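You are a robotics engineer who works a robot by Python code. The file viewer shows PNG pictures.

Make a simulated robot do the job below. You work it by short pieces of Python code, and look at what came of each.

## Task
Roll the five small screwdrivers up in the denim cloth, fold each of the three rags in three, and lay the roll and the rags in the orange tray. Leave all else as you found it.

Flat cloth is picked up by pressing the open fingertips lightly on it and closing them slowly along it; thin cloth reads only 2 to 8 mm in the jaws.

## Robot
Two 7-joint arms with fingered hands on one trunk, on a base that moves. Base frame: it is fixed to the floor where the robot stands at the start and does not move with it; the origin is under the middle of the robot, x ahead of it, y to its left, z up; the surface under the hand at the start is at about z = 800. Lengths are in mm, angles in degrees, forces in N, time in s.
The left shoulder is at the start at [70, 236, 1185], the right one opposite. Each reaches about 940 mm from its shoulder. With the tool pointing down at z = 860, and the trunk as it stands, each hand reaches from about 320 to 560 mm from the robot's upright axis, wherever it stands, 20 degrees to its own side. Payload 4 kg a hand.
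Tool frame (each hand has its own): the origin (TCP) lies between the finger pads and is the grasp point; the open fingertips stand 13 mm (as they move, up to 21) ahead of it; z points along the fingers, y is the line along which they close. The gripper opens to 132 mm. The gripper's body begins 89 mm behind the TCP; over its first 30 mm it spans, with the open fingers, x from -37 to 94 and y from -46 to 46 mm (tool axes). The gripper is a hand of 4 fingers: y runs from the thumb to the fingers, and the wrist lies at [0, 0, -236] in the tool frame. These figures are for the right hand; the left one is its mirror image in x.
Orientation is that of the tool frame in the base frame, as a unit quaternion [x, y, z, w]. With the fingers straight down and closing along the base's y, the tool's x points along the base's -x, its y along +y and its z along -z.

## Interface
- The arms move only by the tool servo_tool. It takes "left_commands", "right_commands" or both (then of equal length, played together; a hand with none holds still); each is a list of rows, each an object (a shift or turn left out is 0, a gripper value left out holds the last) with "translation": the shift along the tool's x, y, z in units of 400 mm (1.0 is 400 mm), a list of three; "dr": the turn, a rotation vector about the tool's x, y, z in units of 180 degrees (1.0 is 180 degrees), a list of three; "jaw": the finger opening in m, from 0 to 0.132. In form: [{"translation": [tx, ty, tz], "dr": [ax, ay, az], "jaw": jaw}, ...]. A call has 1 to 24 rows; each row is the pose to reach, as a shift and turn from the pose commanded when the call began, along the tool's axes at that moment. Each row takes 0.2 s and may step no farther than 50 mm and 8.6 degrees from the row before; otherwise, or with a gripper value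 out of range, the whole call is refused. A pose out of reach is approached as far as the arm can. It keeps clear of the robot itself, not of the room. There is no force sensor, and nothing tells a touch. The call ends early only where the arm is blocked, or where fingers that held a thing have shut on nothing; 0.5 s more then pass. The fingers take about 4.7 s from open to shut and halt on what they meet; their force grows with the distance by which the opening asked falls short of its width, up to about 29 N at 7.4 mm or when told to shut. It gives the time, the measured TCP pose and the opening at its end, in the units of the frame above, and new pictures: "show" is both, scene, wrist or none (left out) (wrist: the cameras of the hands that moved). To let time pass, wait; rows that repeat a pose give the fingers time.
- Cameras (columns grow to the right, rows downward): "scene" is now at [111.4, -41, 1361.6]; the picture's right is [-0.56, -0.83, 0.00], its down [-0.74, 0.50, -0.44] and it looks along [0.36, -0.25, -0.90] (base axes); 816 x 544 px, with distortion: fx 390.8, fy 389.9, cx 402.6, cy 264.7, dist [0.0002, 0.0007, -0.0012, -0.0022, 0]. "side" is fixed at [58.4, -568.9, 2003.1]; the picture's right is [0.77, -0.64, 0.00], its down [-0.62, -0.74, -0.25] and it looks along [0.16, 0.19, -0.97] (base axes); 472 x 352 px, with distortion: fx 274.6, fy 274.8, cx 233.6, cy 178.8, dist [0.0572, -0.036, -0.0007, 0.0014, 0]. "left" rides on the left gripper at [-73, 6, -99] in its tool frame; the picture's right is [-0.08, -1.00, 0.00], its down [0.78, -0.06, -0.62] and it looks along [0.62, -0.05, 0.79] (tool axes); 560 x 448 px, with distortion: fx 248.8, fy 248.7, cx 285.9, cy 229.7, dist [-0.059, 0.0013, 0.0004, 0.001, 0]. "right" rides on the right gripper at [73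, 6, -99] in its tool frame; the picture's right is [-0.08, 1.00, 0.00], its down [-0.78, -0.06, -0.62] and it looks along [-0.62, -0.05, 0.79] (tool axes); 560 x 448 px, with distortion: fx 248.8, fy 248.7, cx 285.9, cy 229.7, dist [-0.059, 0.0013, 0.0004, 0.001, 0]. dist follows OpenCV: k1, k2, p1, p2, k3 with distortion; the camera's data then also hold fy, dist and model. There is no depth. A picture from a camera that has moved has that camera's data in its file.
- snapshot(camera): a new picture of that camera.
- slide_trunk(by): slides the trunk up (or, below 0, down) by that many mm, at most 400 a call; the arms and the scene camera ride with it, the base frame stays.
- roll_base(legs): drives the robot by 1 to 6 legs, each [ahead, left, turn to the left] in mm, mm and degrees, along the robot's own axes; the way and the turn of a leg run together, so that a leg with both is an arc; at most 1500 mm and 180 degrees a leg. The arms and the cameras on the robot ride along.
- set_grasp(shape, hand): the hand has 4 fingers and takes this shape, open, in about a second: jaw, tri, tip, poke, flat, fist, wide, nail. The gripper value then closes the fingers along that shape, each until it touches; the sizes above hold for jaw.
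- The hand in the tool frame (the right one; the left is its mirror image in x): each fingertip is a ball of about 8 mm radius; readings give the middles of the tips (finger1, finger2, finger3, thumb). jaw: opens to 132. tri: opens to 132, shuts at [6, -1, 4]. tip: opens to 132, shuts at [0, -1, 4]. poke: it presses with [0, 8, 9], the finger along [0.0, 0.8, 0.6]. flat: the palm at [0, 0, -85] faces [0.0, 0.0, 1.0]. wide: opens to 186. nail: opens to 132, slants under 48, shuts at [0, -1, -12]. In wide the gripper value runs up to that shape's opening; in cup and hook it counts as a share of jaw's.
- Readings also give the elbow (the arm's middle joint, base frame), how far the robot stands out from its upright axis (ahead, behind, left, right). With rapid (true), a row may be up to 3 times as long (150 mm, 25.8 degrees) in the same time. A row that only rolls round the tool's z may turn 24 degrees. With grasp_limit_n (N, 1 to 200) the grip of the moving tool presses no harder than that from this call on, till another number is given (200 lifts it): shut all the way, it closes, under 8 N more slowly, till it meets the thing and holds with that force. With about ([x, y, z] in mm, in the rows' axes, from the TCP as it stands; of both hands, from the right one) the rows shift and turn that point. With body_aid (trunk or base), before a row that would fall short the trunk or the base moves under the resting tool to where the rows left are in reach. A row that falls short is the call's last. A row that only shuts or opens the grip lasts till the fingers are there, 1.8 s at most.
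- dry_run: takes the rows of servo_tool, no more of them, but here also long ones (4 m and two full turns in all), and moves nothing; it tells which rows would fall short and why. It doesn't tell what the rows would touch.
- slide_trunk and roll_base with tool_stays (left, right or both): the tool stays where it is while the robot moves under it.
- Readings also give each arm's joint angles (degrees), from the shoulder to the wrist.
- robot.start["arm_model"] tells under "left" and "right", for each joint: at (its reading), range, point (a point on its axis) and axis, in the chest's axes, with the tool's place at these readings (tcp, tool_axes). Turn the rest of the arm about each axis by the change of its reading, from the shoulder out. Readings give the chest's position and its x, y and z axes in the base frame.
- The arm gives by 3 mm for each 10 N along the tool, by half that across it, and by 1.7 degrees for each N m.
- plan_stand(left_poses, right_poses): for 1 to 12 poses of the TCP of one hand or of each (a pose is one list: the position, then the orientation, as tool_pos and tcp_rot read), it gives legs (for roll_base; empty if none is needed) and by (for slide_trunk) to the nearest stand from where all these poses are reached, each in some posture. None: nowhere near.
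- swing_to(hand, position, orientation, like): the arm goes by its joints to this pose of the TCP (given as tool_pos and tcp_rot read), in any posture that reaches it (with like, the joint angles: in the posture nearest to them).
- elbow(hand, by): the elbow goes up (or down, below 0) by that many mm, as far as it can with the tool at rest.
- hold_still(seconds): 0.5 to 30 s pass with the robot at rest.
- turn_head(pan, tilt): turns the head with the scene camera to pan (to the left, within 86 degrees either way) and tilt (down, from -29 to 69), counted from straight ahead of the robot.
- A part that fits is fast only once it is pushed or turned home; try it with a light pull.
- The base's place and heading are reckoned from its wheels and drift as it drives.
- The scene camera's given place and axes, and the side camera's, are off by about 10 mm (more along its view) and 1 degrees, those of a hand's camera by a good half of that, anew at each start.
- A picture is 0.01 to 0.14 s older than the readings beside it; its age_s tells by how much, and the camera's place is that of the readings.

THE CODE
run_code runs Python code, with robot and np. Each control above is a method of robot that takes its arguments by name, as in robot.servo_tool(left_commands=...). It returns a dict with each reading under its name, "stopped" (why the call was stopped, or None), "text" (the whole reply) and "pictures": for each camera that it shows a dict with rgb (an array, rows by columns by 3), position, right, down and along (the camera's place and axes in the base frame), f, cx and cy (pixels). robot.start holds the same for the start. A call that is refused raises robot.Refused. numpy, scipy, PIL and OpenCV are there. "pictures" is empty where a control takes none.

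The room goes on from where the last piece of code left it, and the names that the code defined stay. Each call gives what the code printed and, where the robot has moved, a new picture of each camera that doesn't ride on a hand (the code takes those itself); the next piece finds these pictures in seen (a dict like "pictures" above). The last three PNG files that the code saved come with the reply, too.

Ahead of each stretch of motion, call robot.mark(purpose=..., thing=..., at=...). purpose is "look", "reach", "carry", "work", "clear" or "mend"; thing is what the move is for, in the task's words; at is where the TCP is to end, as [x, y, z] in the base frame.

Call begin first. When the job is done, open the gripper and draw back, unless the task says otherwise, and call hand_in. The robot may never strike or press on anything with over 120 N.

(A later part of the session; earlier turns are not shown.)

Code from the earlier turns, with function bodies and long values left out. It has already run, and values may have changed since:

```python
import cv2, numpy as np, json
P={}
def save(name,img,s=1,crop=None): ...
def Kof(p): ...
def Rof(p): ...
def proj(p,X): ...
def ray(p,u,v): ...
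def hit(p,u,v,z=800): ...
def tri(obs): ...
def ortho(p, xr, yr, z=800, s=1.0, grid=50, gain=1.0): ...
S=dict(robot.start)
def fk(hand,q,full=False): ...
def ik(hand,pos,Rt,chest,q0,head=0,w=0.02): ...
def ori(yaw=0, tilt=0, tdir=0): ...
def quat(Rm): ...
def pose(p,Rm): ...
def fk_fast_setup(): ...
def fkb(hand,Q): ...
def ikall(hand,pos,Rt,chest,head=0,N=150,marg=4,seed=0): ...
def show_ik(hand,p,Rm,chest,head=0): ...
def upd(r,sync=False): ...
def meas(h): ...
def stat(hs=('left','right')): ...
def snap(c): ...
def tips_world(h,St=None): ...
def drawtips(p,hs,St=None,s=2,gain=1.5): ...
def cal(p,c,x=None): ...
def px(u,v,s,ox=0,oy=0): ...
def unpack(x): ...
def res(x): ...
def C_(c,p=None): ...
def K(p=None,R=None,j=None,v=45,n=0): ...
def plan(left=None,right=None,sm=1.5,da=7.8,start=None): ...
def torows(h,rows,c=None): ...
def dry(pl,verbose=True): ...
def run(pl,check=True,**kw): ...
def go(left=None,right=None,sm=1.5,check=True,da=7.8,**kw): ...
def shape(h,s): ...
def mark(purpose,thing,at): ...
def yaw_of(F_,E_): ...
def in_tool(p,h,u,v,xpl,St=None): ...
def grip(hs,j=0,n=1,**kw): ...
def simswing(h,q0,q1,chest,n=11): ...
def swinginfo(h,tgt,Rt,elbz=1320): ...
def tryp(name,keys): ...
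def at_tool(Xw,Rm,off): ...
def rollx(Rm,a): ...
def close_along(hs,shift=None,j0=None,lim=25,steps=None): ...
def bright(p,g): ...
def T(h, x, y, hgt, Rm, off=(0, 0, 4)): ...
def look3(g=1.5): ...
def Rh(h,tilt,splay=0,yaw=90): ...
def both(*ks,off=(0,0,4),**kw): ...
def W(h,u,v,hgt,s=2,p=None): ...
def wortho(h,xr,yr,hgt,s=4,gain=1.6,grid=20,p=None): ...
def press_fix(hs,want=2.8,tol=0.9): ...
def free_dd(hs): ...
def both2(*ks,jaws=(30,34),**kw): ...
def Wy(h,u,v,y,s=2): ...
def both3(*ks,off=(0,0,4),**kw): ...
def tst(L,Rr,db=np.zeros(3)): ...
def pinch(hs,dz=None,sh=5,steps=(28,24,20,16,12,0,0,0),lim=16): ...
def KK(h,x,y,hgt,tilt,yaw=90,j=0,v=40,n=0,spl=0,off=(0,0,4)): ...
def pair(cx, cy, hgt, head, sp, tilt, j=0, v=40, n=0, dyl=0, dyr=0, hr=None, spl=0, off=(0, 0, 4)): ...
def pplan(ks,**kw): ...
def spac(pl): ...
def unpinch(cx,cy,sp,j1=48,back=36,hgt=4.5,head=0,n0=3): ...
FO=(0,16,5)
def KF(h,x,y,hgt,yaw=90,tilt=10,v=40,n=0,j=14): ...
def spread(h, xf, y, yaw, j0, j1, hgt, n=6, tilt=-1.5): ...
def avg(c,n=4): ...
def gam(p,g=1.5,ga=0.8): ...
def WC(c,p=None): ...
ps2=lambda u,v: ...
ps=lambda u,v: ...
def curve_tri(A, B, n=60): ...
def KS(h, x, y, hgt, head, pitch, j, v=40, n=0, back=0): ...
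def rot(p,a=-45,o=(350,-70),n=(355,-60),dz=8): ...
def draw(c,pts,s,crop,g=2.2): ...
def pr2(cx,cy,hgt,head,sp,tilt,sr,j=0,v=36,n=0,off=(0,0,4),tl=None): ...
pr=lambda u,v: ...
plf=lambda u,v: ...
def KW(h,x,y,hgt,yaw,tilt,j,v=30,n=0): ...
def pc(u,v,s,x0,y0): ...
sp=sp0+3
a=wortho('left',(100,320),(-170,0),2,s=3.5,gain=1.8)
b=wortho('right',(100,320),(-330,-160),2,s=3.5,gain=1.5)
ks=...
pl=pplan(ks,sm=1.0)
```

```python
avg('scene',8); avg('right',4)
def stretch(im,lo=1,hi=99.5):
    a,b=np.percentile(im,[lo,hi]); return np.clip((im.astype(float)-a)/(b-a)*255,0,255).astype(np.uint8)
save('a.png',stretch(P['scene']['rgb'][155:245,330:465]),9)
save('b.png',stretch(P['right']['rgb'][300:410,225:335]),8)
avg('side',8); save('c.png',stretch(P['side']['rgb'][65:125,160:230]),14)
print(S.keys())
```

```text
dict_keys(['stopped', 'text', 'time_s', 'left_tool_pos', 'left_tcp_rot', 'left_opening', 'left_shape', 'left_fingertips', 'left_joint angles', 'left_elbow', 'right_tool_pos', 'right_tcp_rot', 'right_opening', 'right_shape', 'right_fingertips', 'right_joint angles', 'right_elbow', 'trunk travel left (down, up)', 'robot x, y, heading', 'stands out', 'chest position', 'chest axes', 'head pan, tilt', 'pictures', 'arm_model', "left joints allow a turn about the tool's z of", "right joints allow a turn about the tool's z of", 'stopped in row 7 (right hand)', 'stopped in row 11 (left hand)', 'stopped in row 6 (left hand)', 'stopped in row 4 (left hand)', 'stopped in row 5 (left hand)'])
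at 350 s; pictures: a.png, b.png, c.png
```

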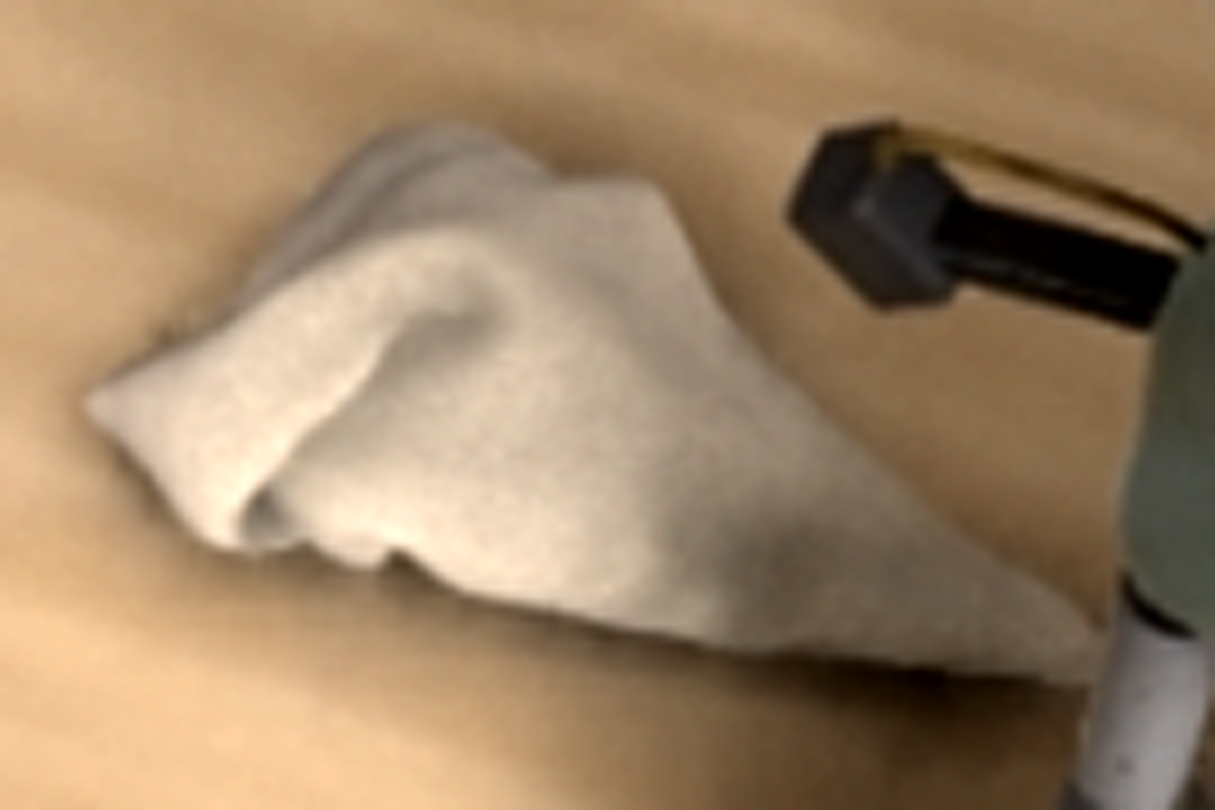

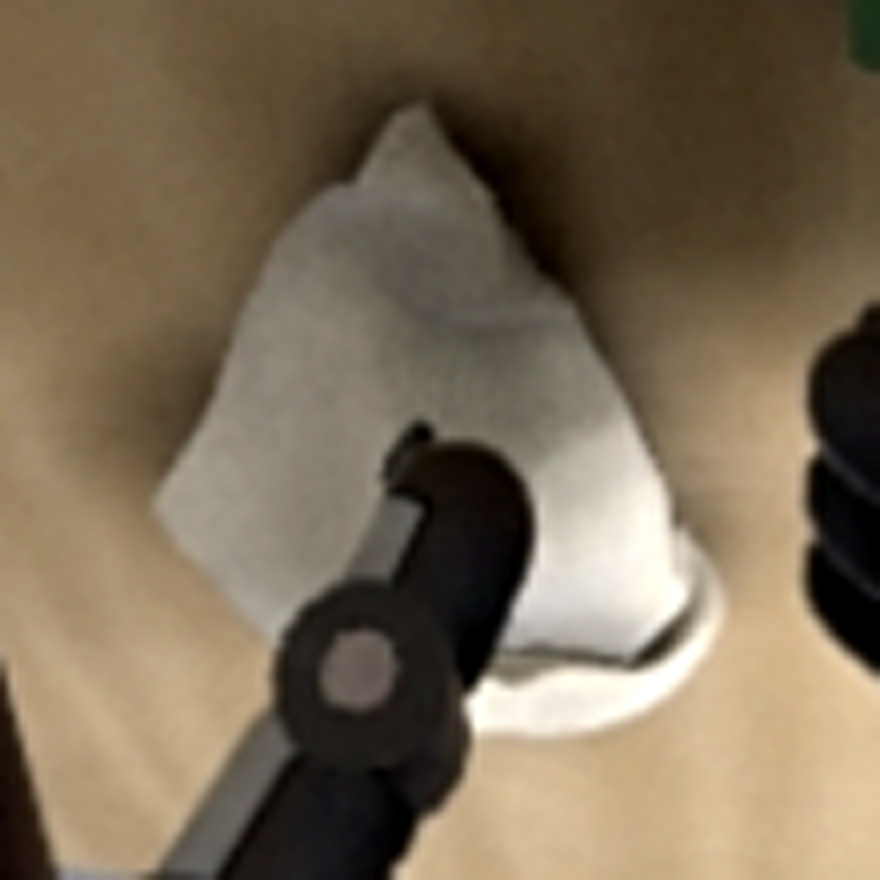

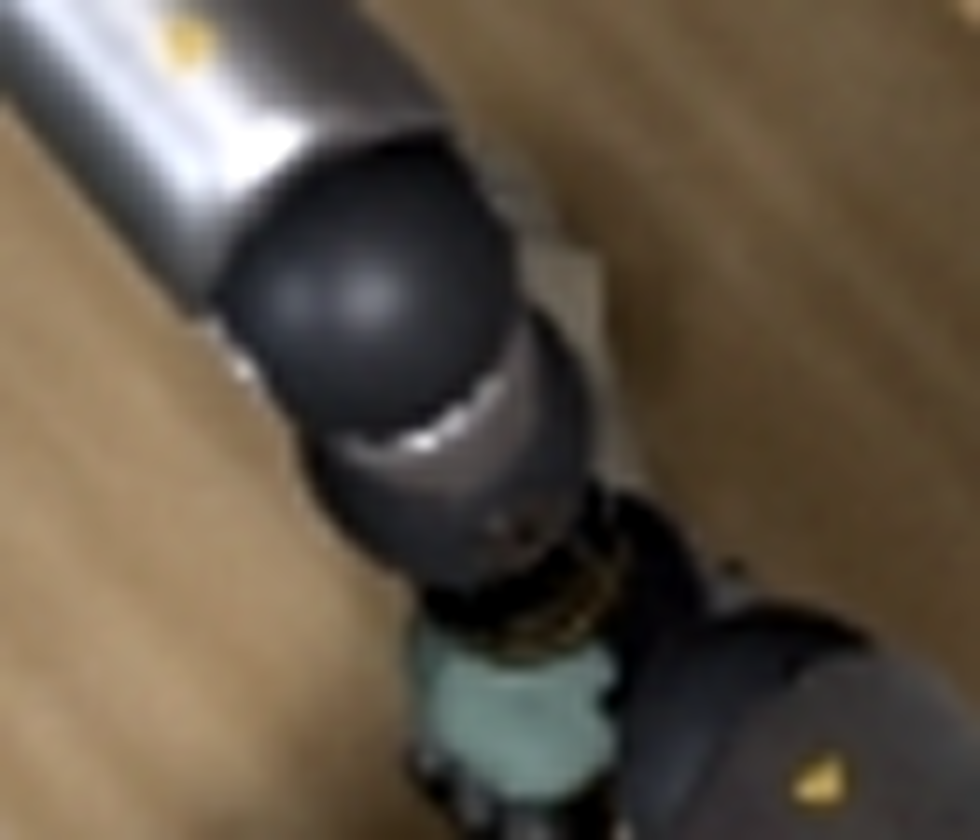

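```python
sc=C_('scene'); rc=WC('right')
print('apex',tri([(sc,*pc(1100,655,9,330,155)),(rc,*pc(420,105,8,225,300))]))
print('far pt',tri([(sc,*pc(655,185,9,330,155)),(rc,*pc(152,505,8,225,300))]))
print('top',tri([(sc,*pc(430,235,9,330,155)),(rc,*pc(520,735,8,225,300))]))
print('near loop',tri([(sc,*pc(225,545,9,330,155)),(rc,*pc(722,590,8,225,300))]))
print(S['stands out'], S['trunk travel left (down, up)'])
```

```text
apex (array([362.1,  -3.9, 812.1]), array([5.6, 5.6]))
far pt (array([430.5, 130.3, 827.9]), array([2.8, 2.8]))
top (array([356.5, 147. , 864.6]), array([13.3, 13.3]))
near loop (array([311.7, 174.4, 815.4]), array([3.5, 3.5]))
[540.0, 290.0, 390.0, 400.0] [-726.0, 214.0]
at 350 s; pictures: none, as the robot has not moved
```

```python
mark('reach','beige rag',[335,-10,893])
r=robot.roll_base(legs=[[25,210,0]]); upd(r,sync=True); print(r['stopped'])
r=robot.turn_head(pan=8,tilt=58); upd(r)
stat(); look3(1.5)
```

```text
None
left pos [336.9 145.9 899.1] d [ 0.1 -1.4  0.1] dang 0.1 open 30.0 q [ 112.   17. -124.  115.  -58.    0.    3.] elb [ 247.  383. 1359.]
right pos [329.5  -9.2 893.9] d [ 0.  -1.5  0. ] dang 0.1 open 29.6 q [ 109.   20. -120.  116.  -62.   -2.    3.] elb [ 253. -257. 1339.]
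t 352.8 stopped None base [-143.8, 66.3, 0.2] chest [-137.2, 68.4, 1246.0]
at 353 s; pictures: scene, side, a.png, b.png
```

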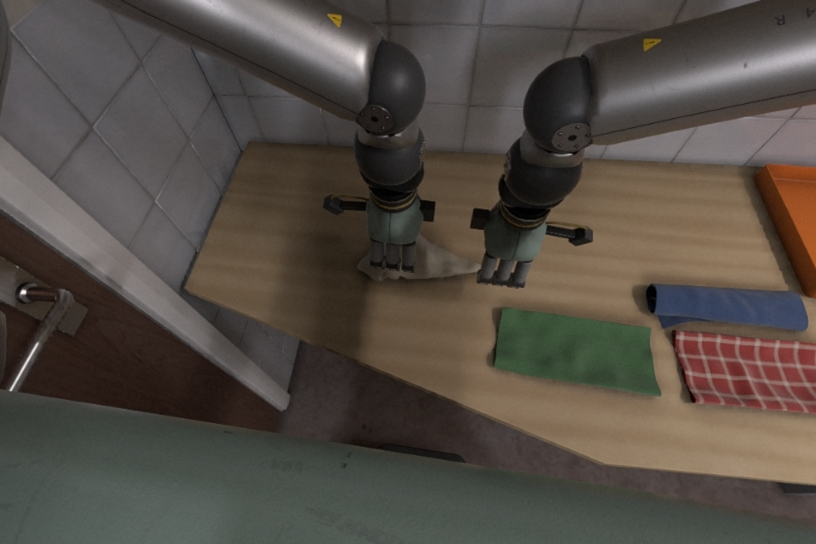

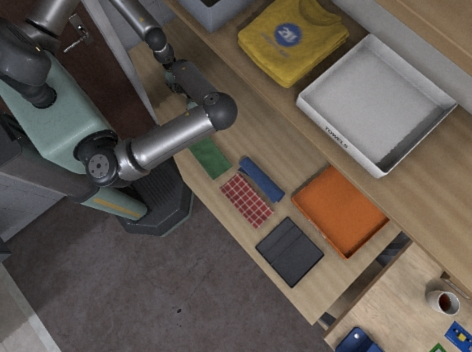

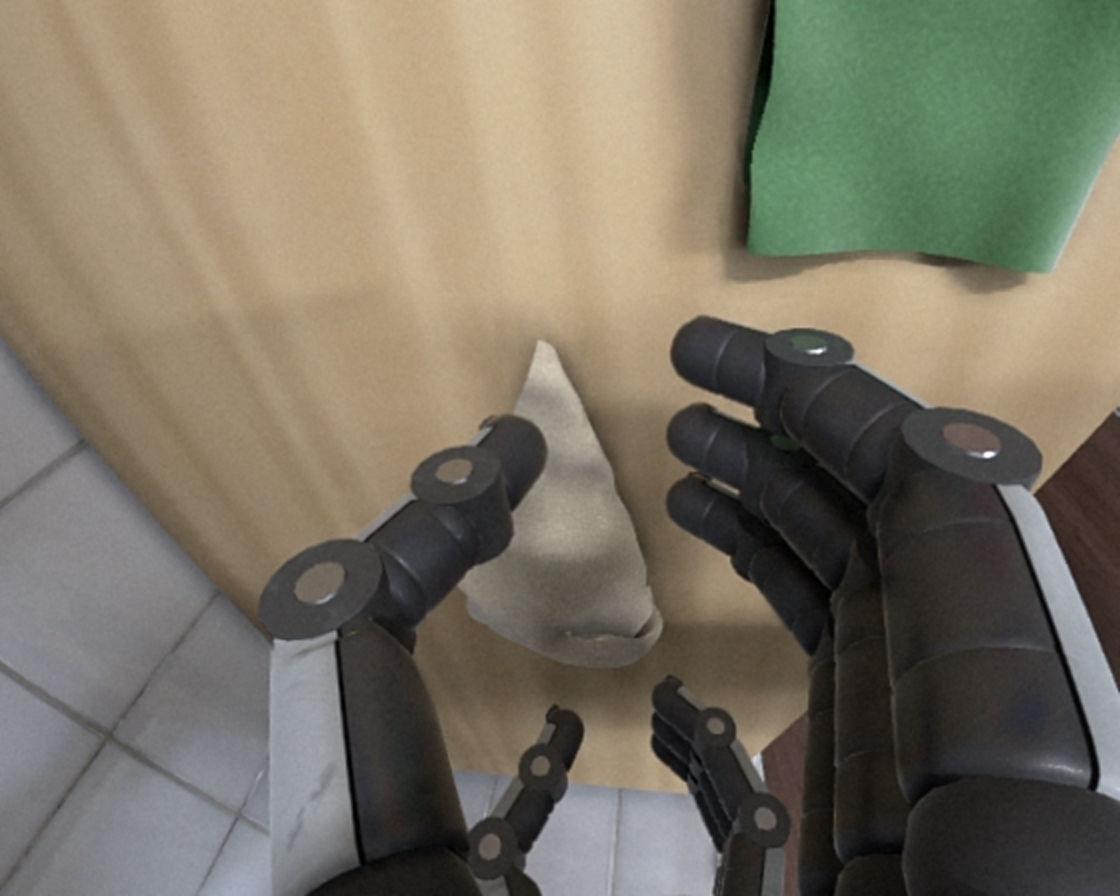

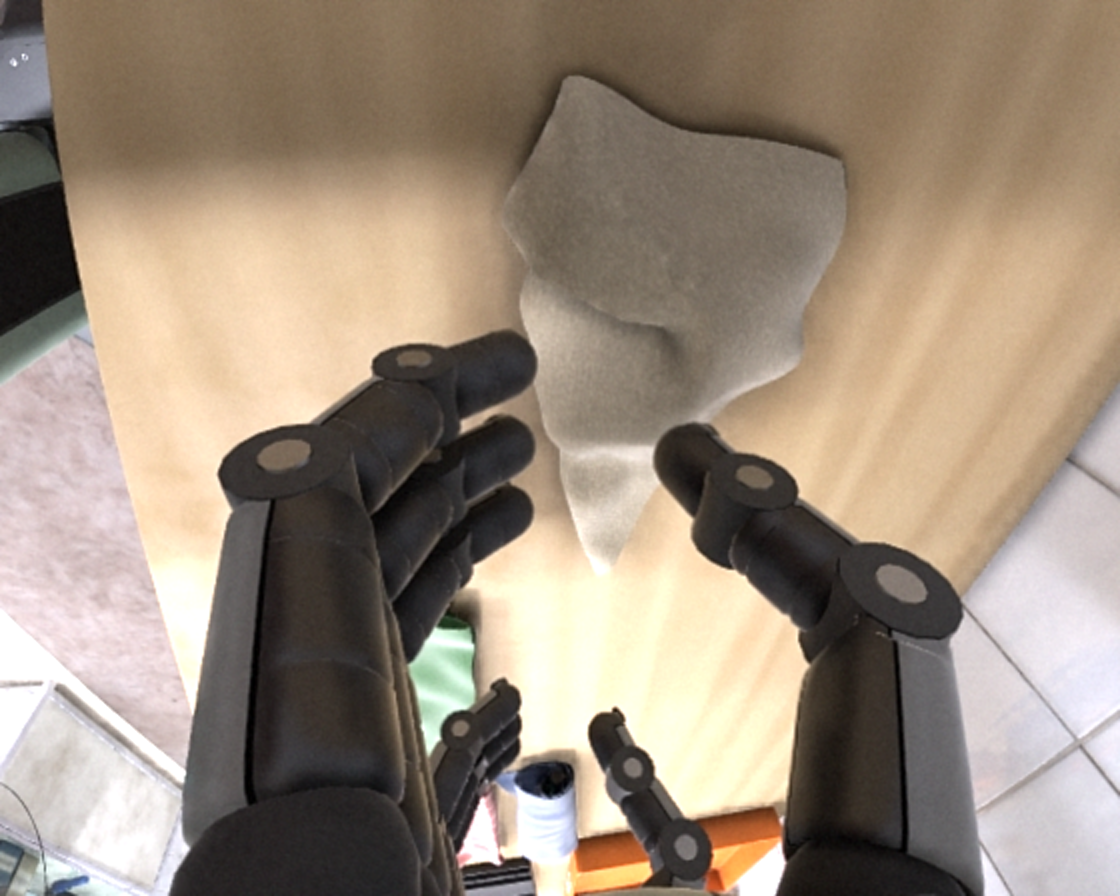

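```python
avg('left',8); avg('right',8); avg('scene',8)
save('a.png',stretch(P['right']['rgb'][160:345,220:345]),6)
save('b.png',stretch(P['left']['rgb'][25:300,235:440]),4)
save('c.png',stretch(P['scene']['rgb'][220:300,345:495]),8)
```

```text
at 353 s; pictures: a.png, b.png, c.png
```

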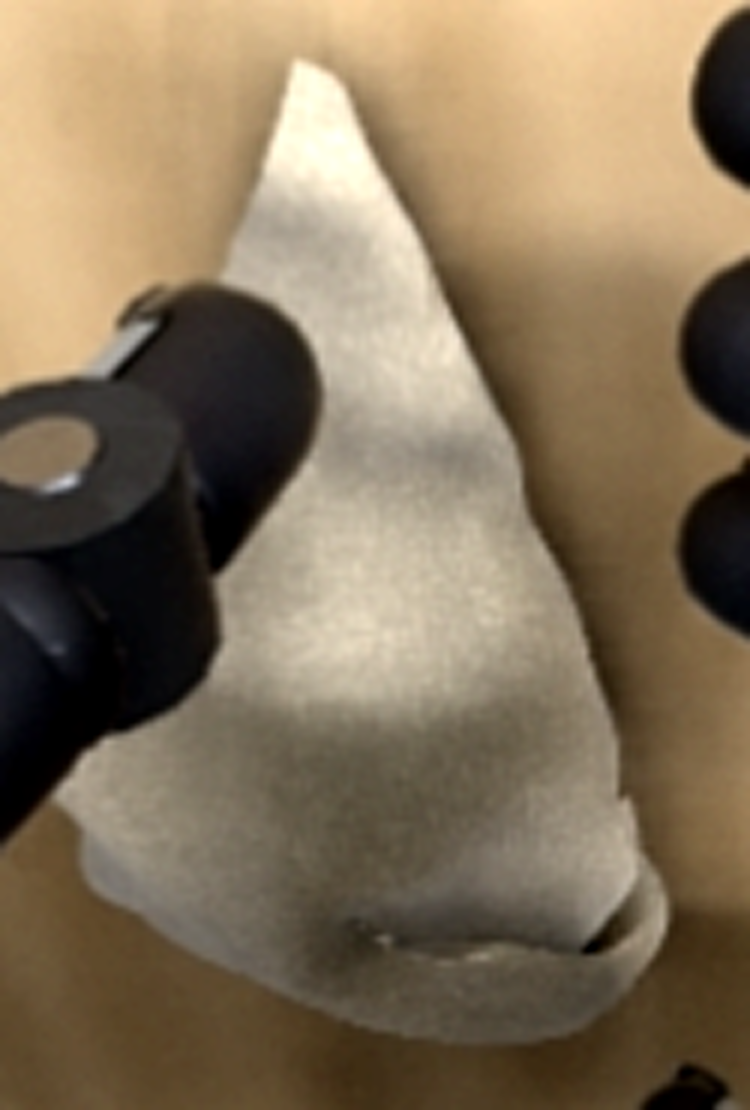

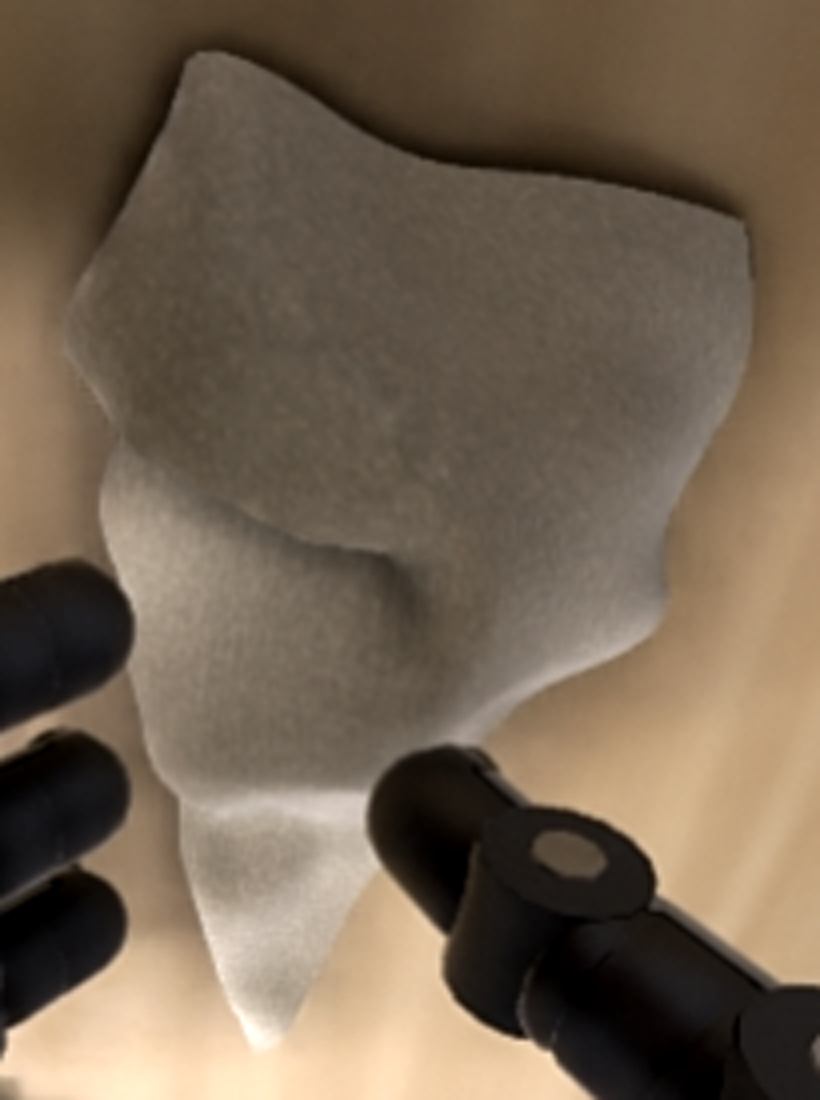

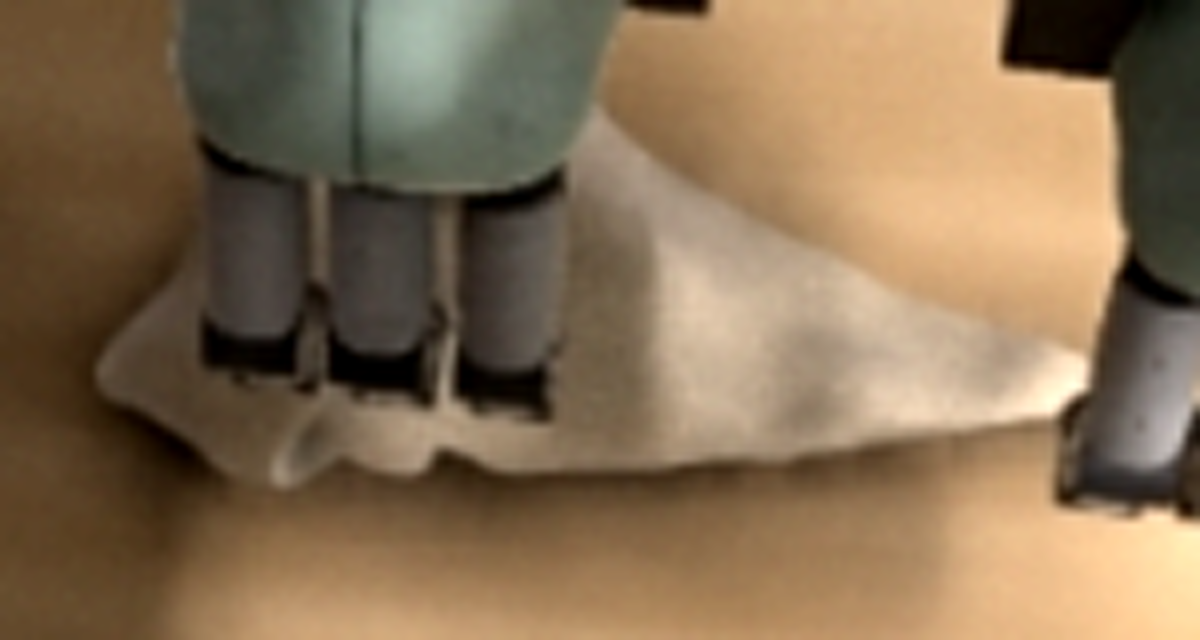

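```python
sc=C_('scene'); rc=WC('right'); lc=WC('left')
print('apex',tri([(lc,*pc(262,1050,4,235,25)),(rc,*pc(310,62,6,220,160))]))
print('apex on table R',hit(rc,*pc(310,62,6,220,160),812).round(1))
print('farpt',tri([(lc,*pc(662,610,4,235,25)),(sc,*pc(597,112,8,345,220))]))
print('leftnear',tri([(lc,*pc(205,55,4,235,25)),(sc,*pc(98,380,8,345,220))]))
for u,v in[(248,142),(185,289),(605,463)]: print(hit(sc,u,v,804).round())
for u,v in[(290,405),(280,412),(200,360)]: print('floor',hit(sc,u,v,0).round())
a=wortho('right',(300,440),(-50,90),8,s=6,gain=1.5); save('a.png',a)
save('c.png',ortho(sc,(100,720),(-350,560),z=806,s=1.3,gain=1.9))
```

```text
apex (array([362.3,  -4.4, 812.6]), array([0.2, 0.2]))
apex on table R [362.7  -4.1 812. ]
farpt (array([449.1, 125.5, 790.2]), array([3.7, 3.7]))
leftnear (array([329.7, 224.9, 825.9]), array([1.9, 1.9]))
[640. 548. 804.]
[255. 525. 804.]
[  76. -185.  804.]
floor [217. 539.   0.]
floor [189. 566.   0.]
floor [325. 921.   0.]
at 353 s; pictures: a.png, c.png
```

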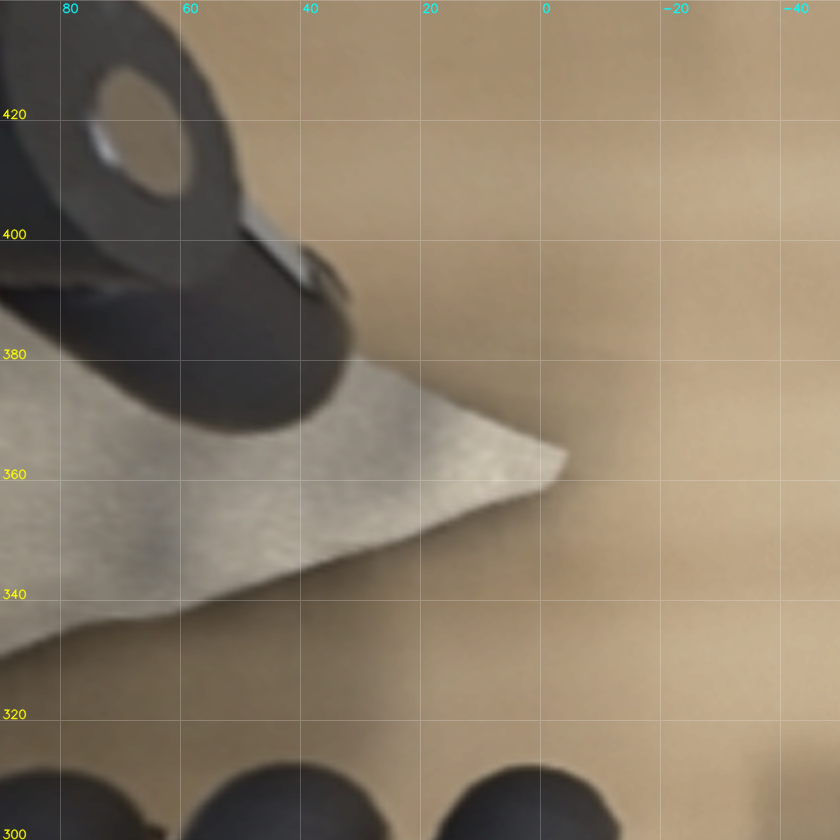

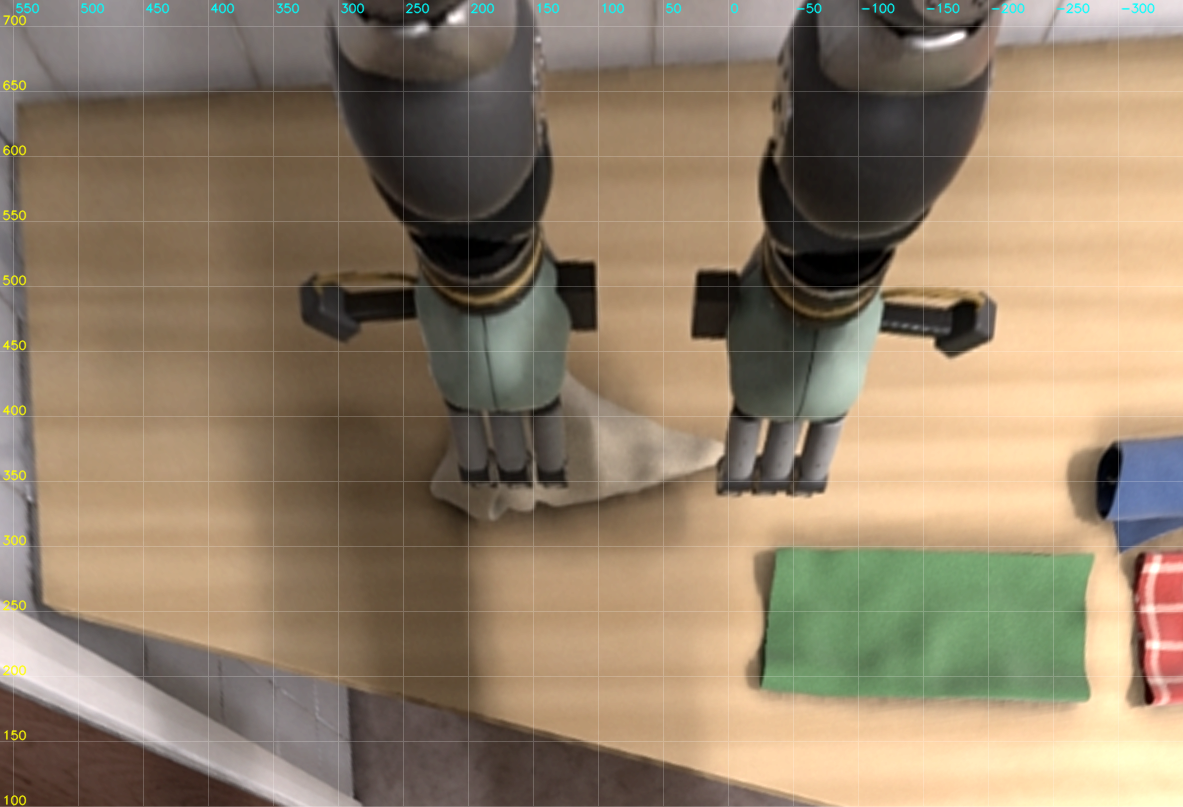

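```python
Lk=[KK('left',300,185,100,8,90,40,22),KK('left',270,205,110,8,90,40,22),KK('left',270,205,110,8,90,40,22)]
Rk=[KK('right',355,12,50,2,90,42,22),KK('right',363.5,20,22,0,90,42,16),KK('right',363.5,20,8.0,0,90,42,8)]
pl=plan(Lk,Rk,sm=1.2); print(len(pl['left']),spac(pl),dry(pl))
mark('reach','beige rag: pointed end',[363,20,812])
try: run(pl)
except RuntimeError as e: print(e)
stat(); look3(1.5)
```

```text
8 [164, 172, 184, 200, 217, 227, 230, 231] True
left pos [277.  200.6 921.1] d [-0.1 -1.1  0.3] dang 0.2 open 39.5 q [ 117.   27. -124.  131.  -60.   -3.    7.] elb [ 219.  443. 1376.]
right pos [364.3  23.2 813.3] d [ 0.8 -0.3  0.3] dang 0.2 open 41.0 q [  98.   11. -123.   93.  -58.    5.   -8.] elb [ 275. -206. 1274.]
t 354.7 stopped None base [-143.8, 66.3, 0.2] chest [-137.2, 68.9, 1246.0]
at 355 s; pictures: scene, side, a.png, b.png
```

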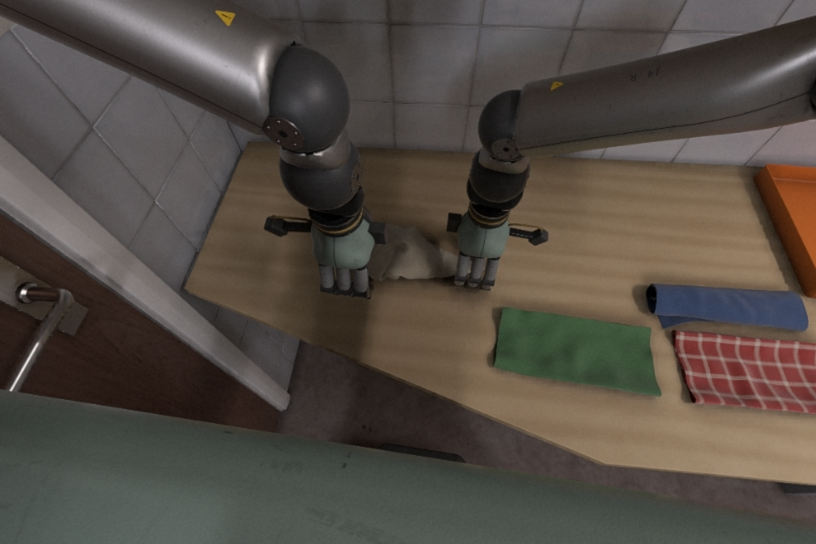

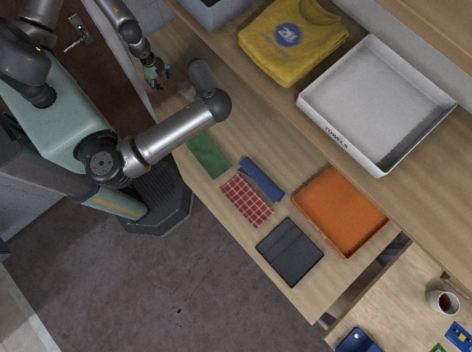

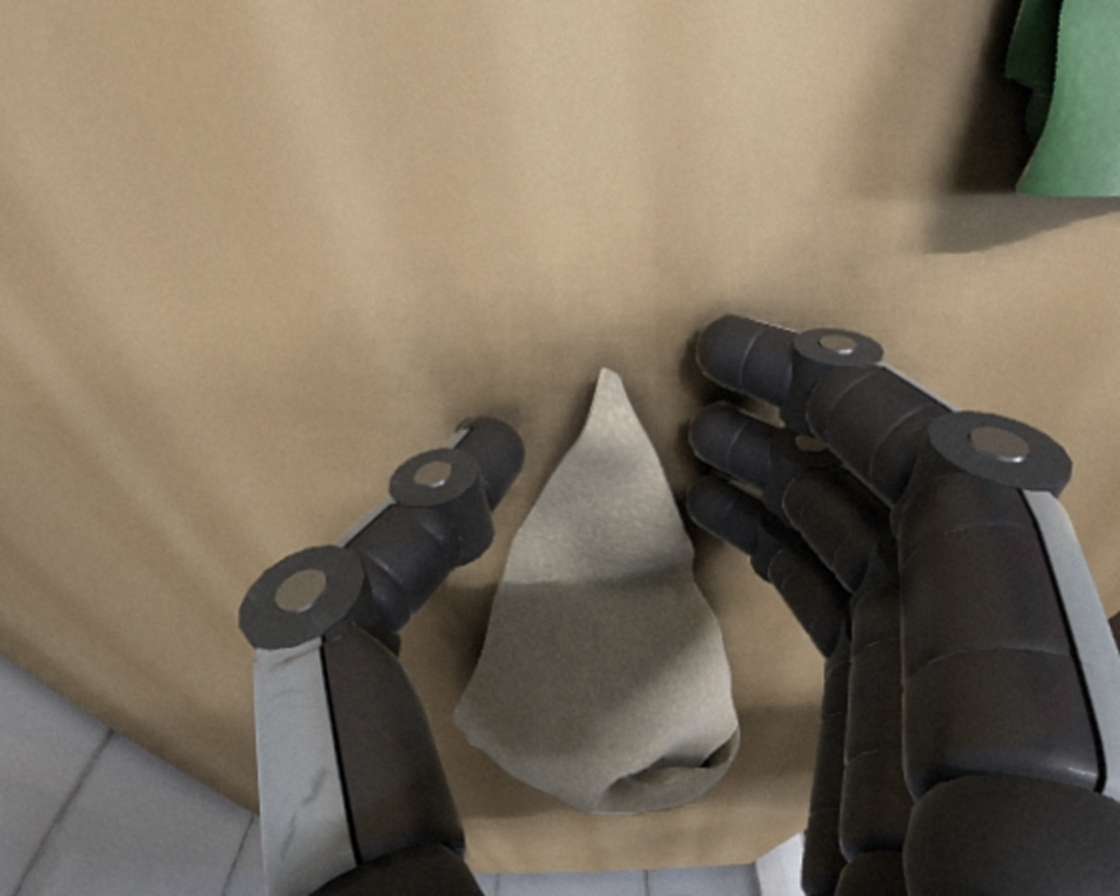

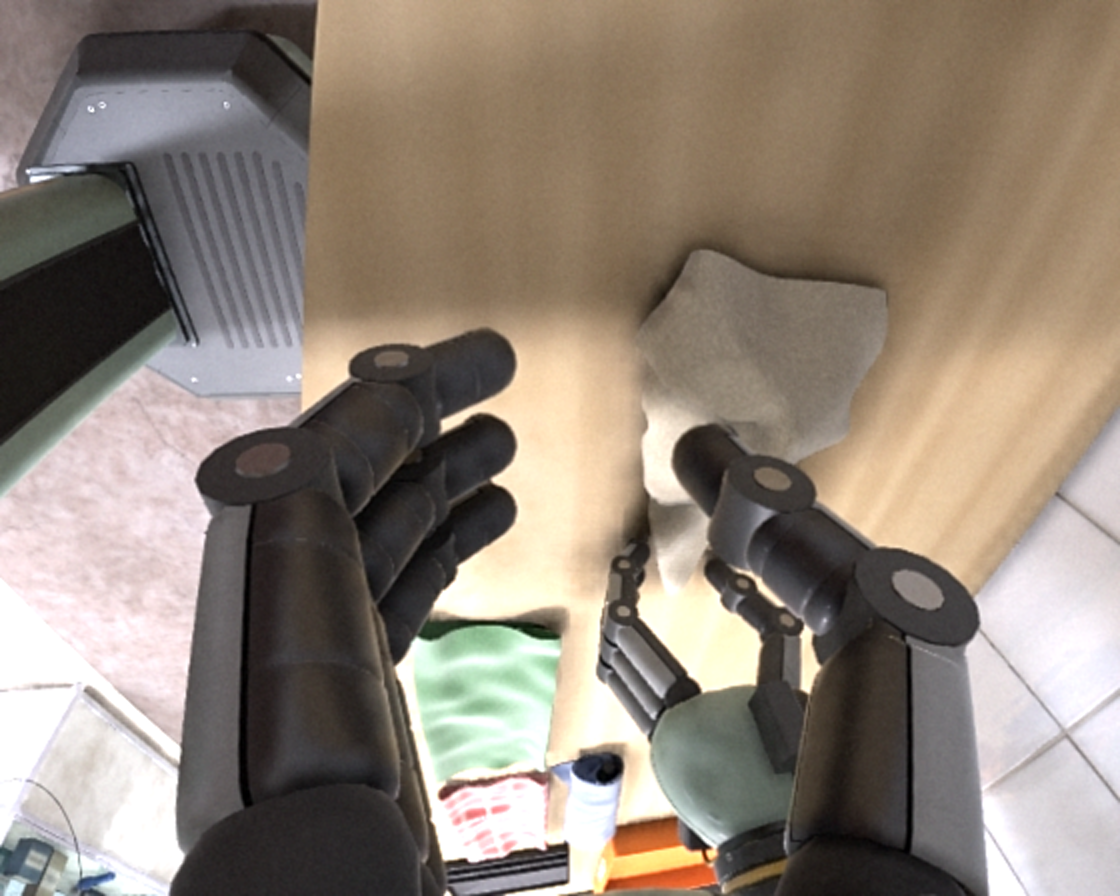

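```python
mark('work','beige rag: pinch the pointed end',[363,20,812])
try:
    pinch(['right'],dz={'right':-1.0},sh=0,steps=(34,28,22,16,12,0,0,0),lim=14)
except RuntimeError as e: print(e)
stat()
if S['right_opening']>1.5:
    Rk=[KK('right',363,24,35,2,90,0,14),KK('right',355,45,130,12,90,0,28),KK('right',345,60,215,28,90,0,28)]
    pl=plan(None,Rk,sm=1.5); print(len(pl['right']),dry(pl))
    mark('work','beige rag: lift it by the point',[345,60,1020])
    try: run(pl)
    except RuntimeError as e: print(e)
stat(); look3(1.5)
```

```text
left pos [277.2 200.9 921. ] d [ 0.1 -0.8  0.2] dang 0.1 open 39.5 q [ 117.   27. -124.  131.  -60.   -3.    7.] elb [ 219.  443. 1376.]
right pos [363.4  22.4 812.3] d [-0.1 -1.1  0.3] dang 0.2 open 7.2 q [  97.   11. -123.   94.  -58.    5.   -8.] elb [ 275. -207. 1274.]
t 357.3 stopped None base [-143.8, 66.3, 0.2] chest [-137.2, 68.9, 1246.0]
11 True
left pos [277.2 201.  921. ] d [ 0.1 -0.7  0.2] dang 0.1 open 39.5 q [ 117.   27. -124.  131.  -60.   -3.    7.] elb [ 219.  443. 1376.]
right pos [ 342.8   62.3 1019.4] d [-0.3 -1.2 -0.1] dang 0.1 open 4.2 q [ 122.    9. -109.  123.  -72.   -7.   23.] elb [ 231. -189. 1420.]
t 360.5 stopped None base [-143.8, 66.3, 0.2] chest [-137.8, 69.2, 1245.8]
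at 361 s; pictures: scene, side, a.png, b.png
```

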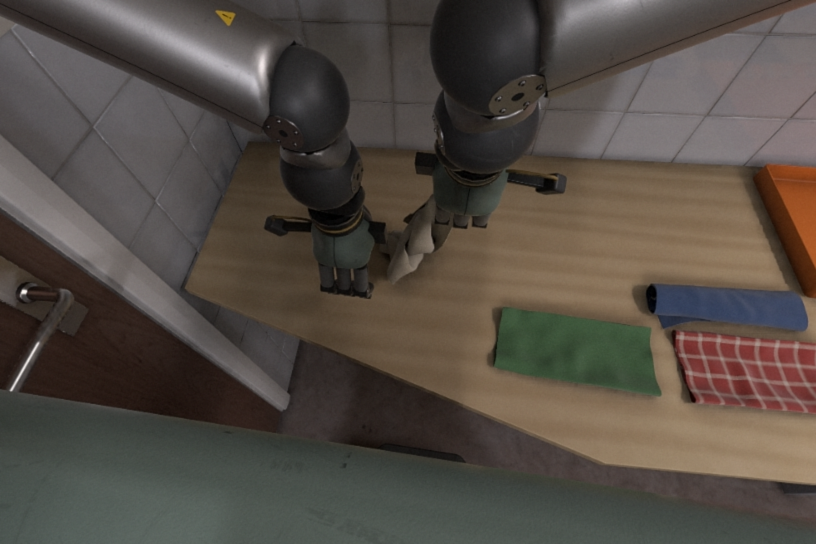

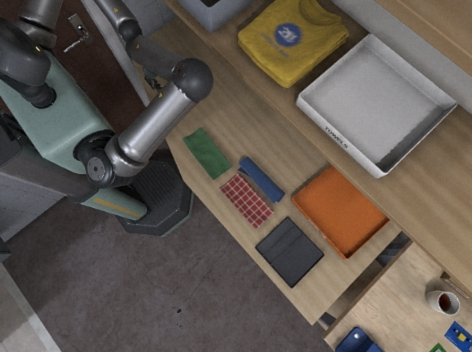

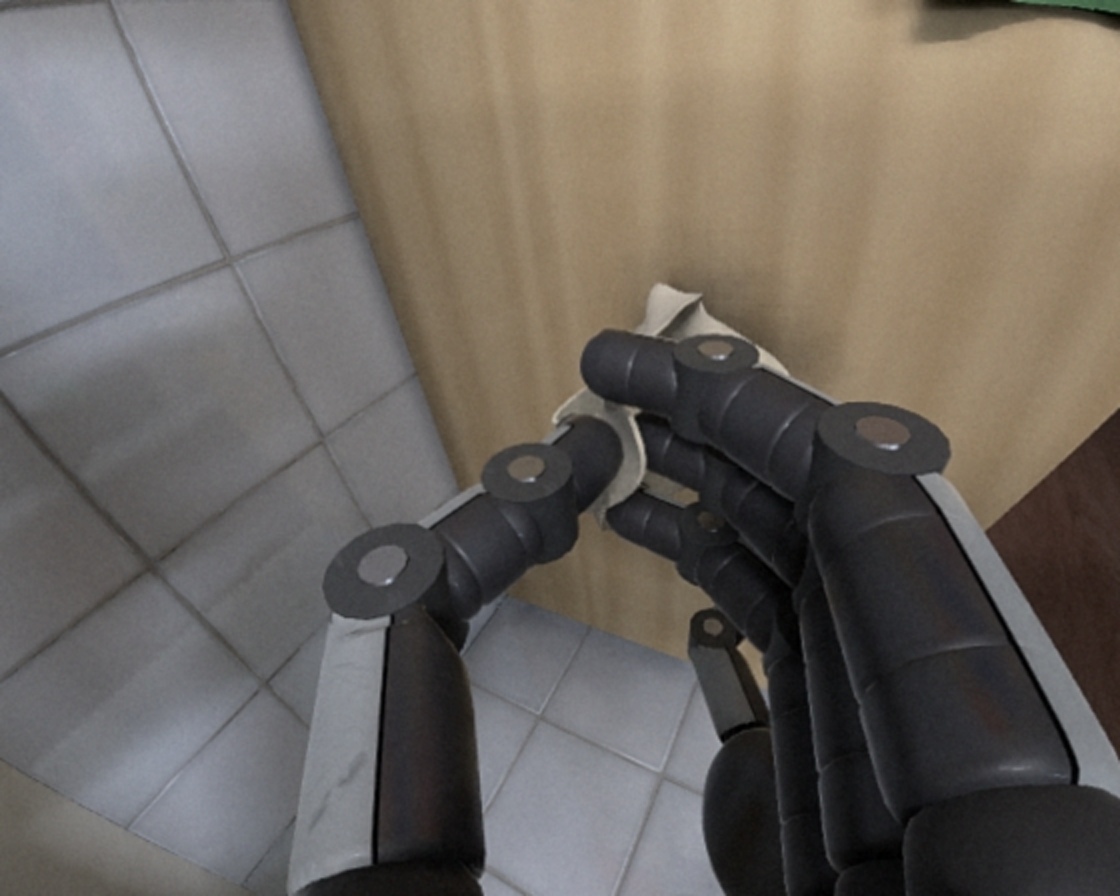

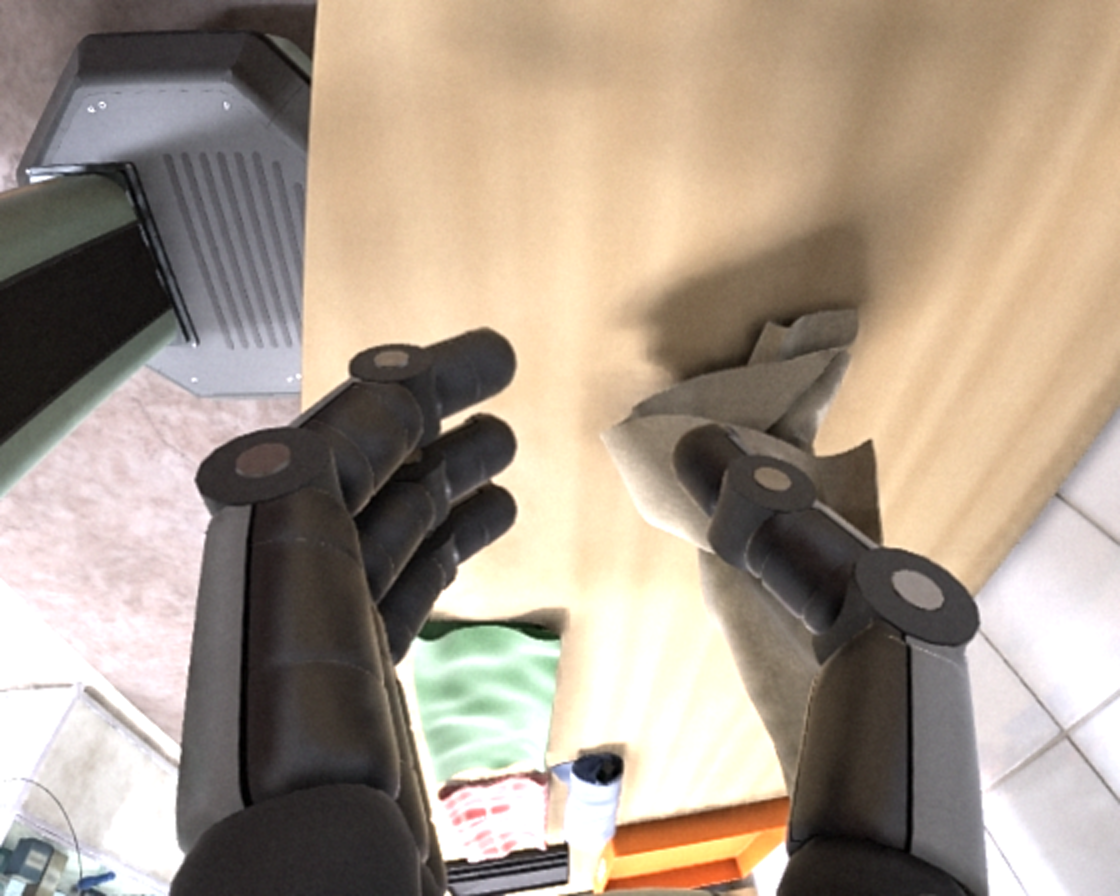

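```python
avg('left',8); avg('right',8); avg('scene',8)
save('a.png',stretch(P['right']['rgb'][125:285,260:420]),6)
save('b.png',stretch(P['left']['rgb'][135:330,285:460]),5)
save('c.png',stretch(P['scene']['rgb'][185:295,370:480]),9)
```

```text
at 361 s; pictures: a.png, b.png, c.png
```

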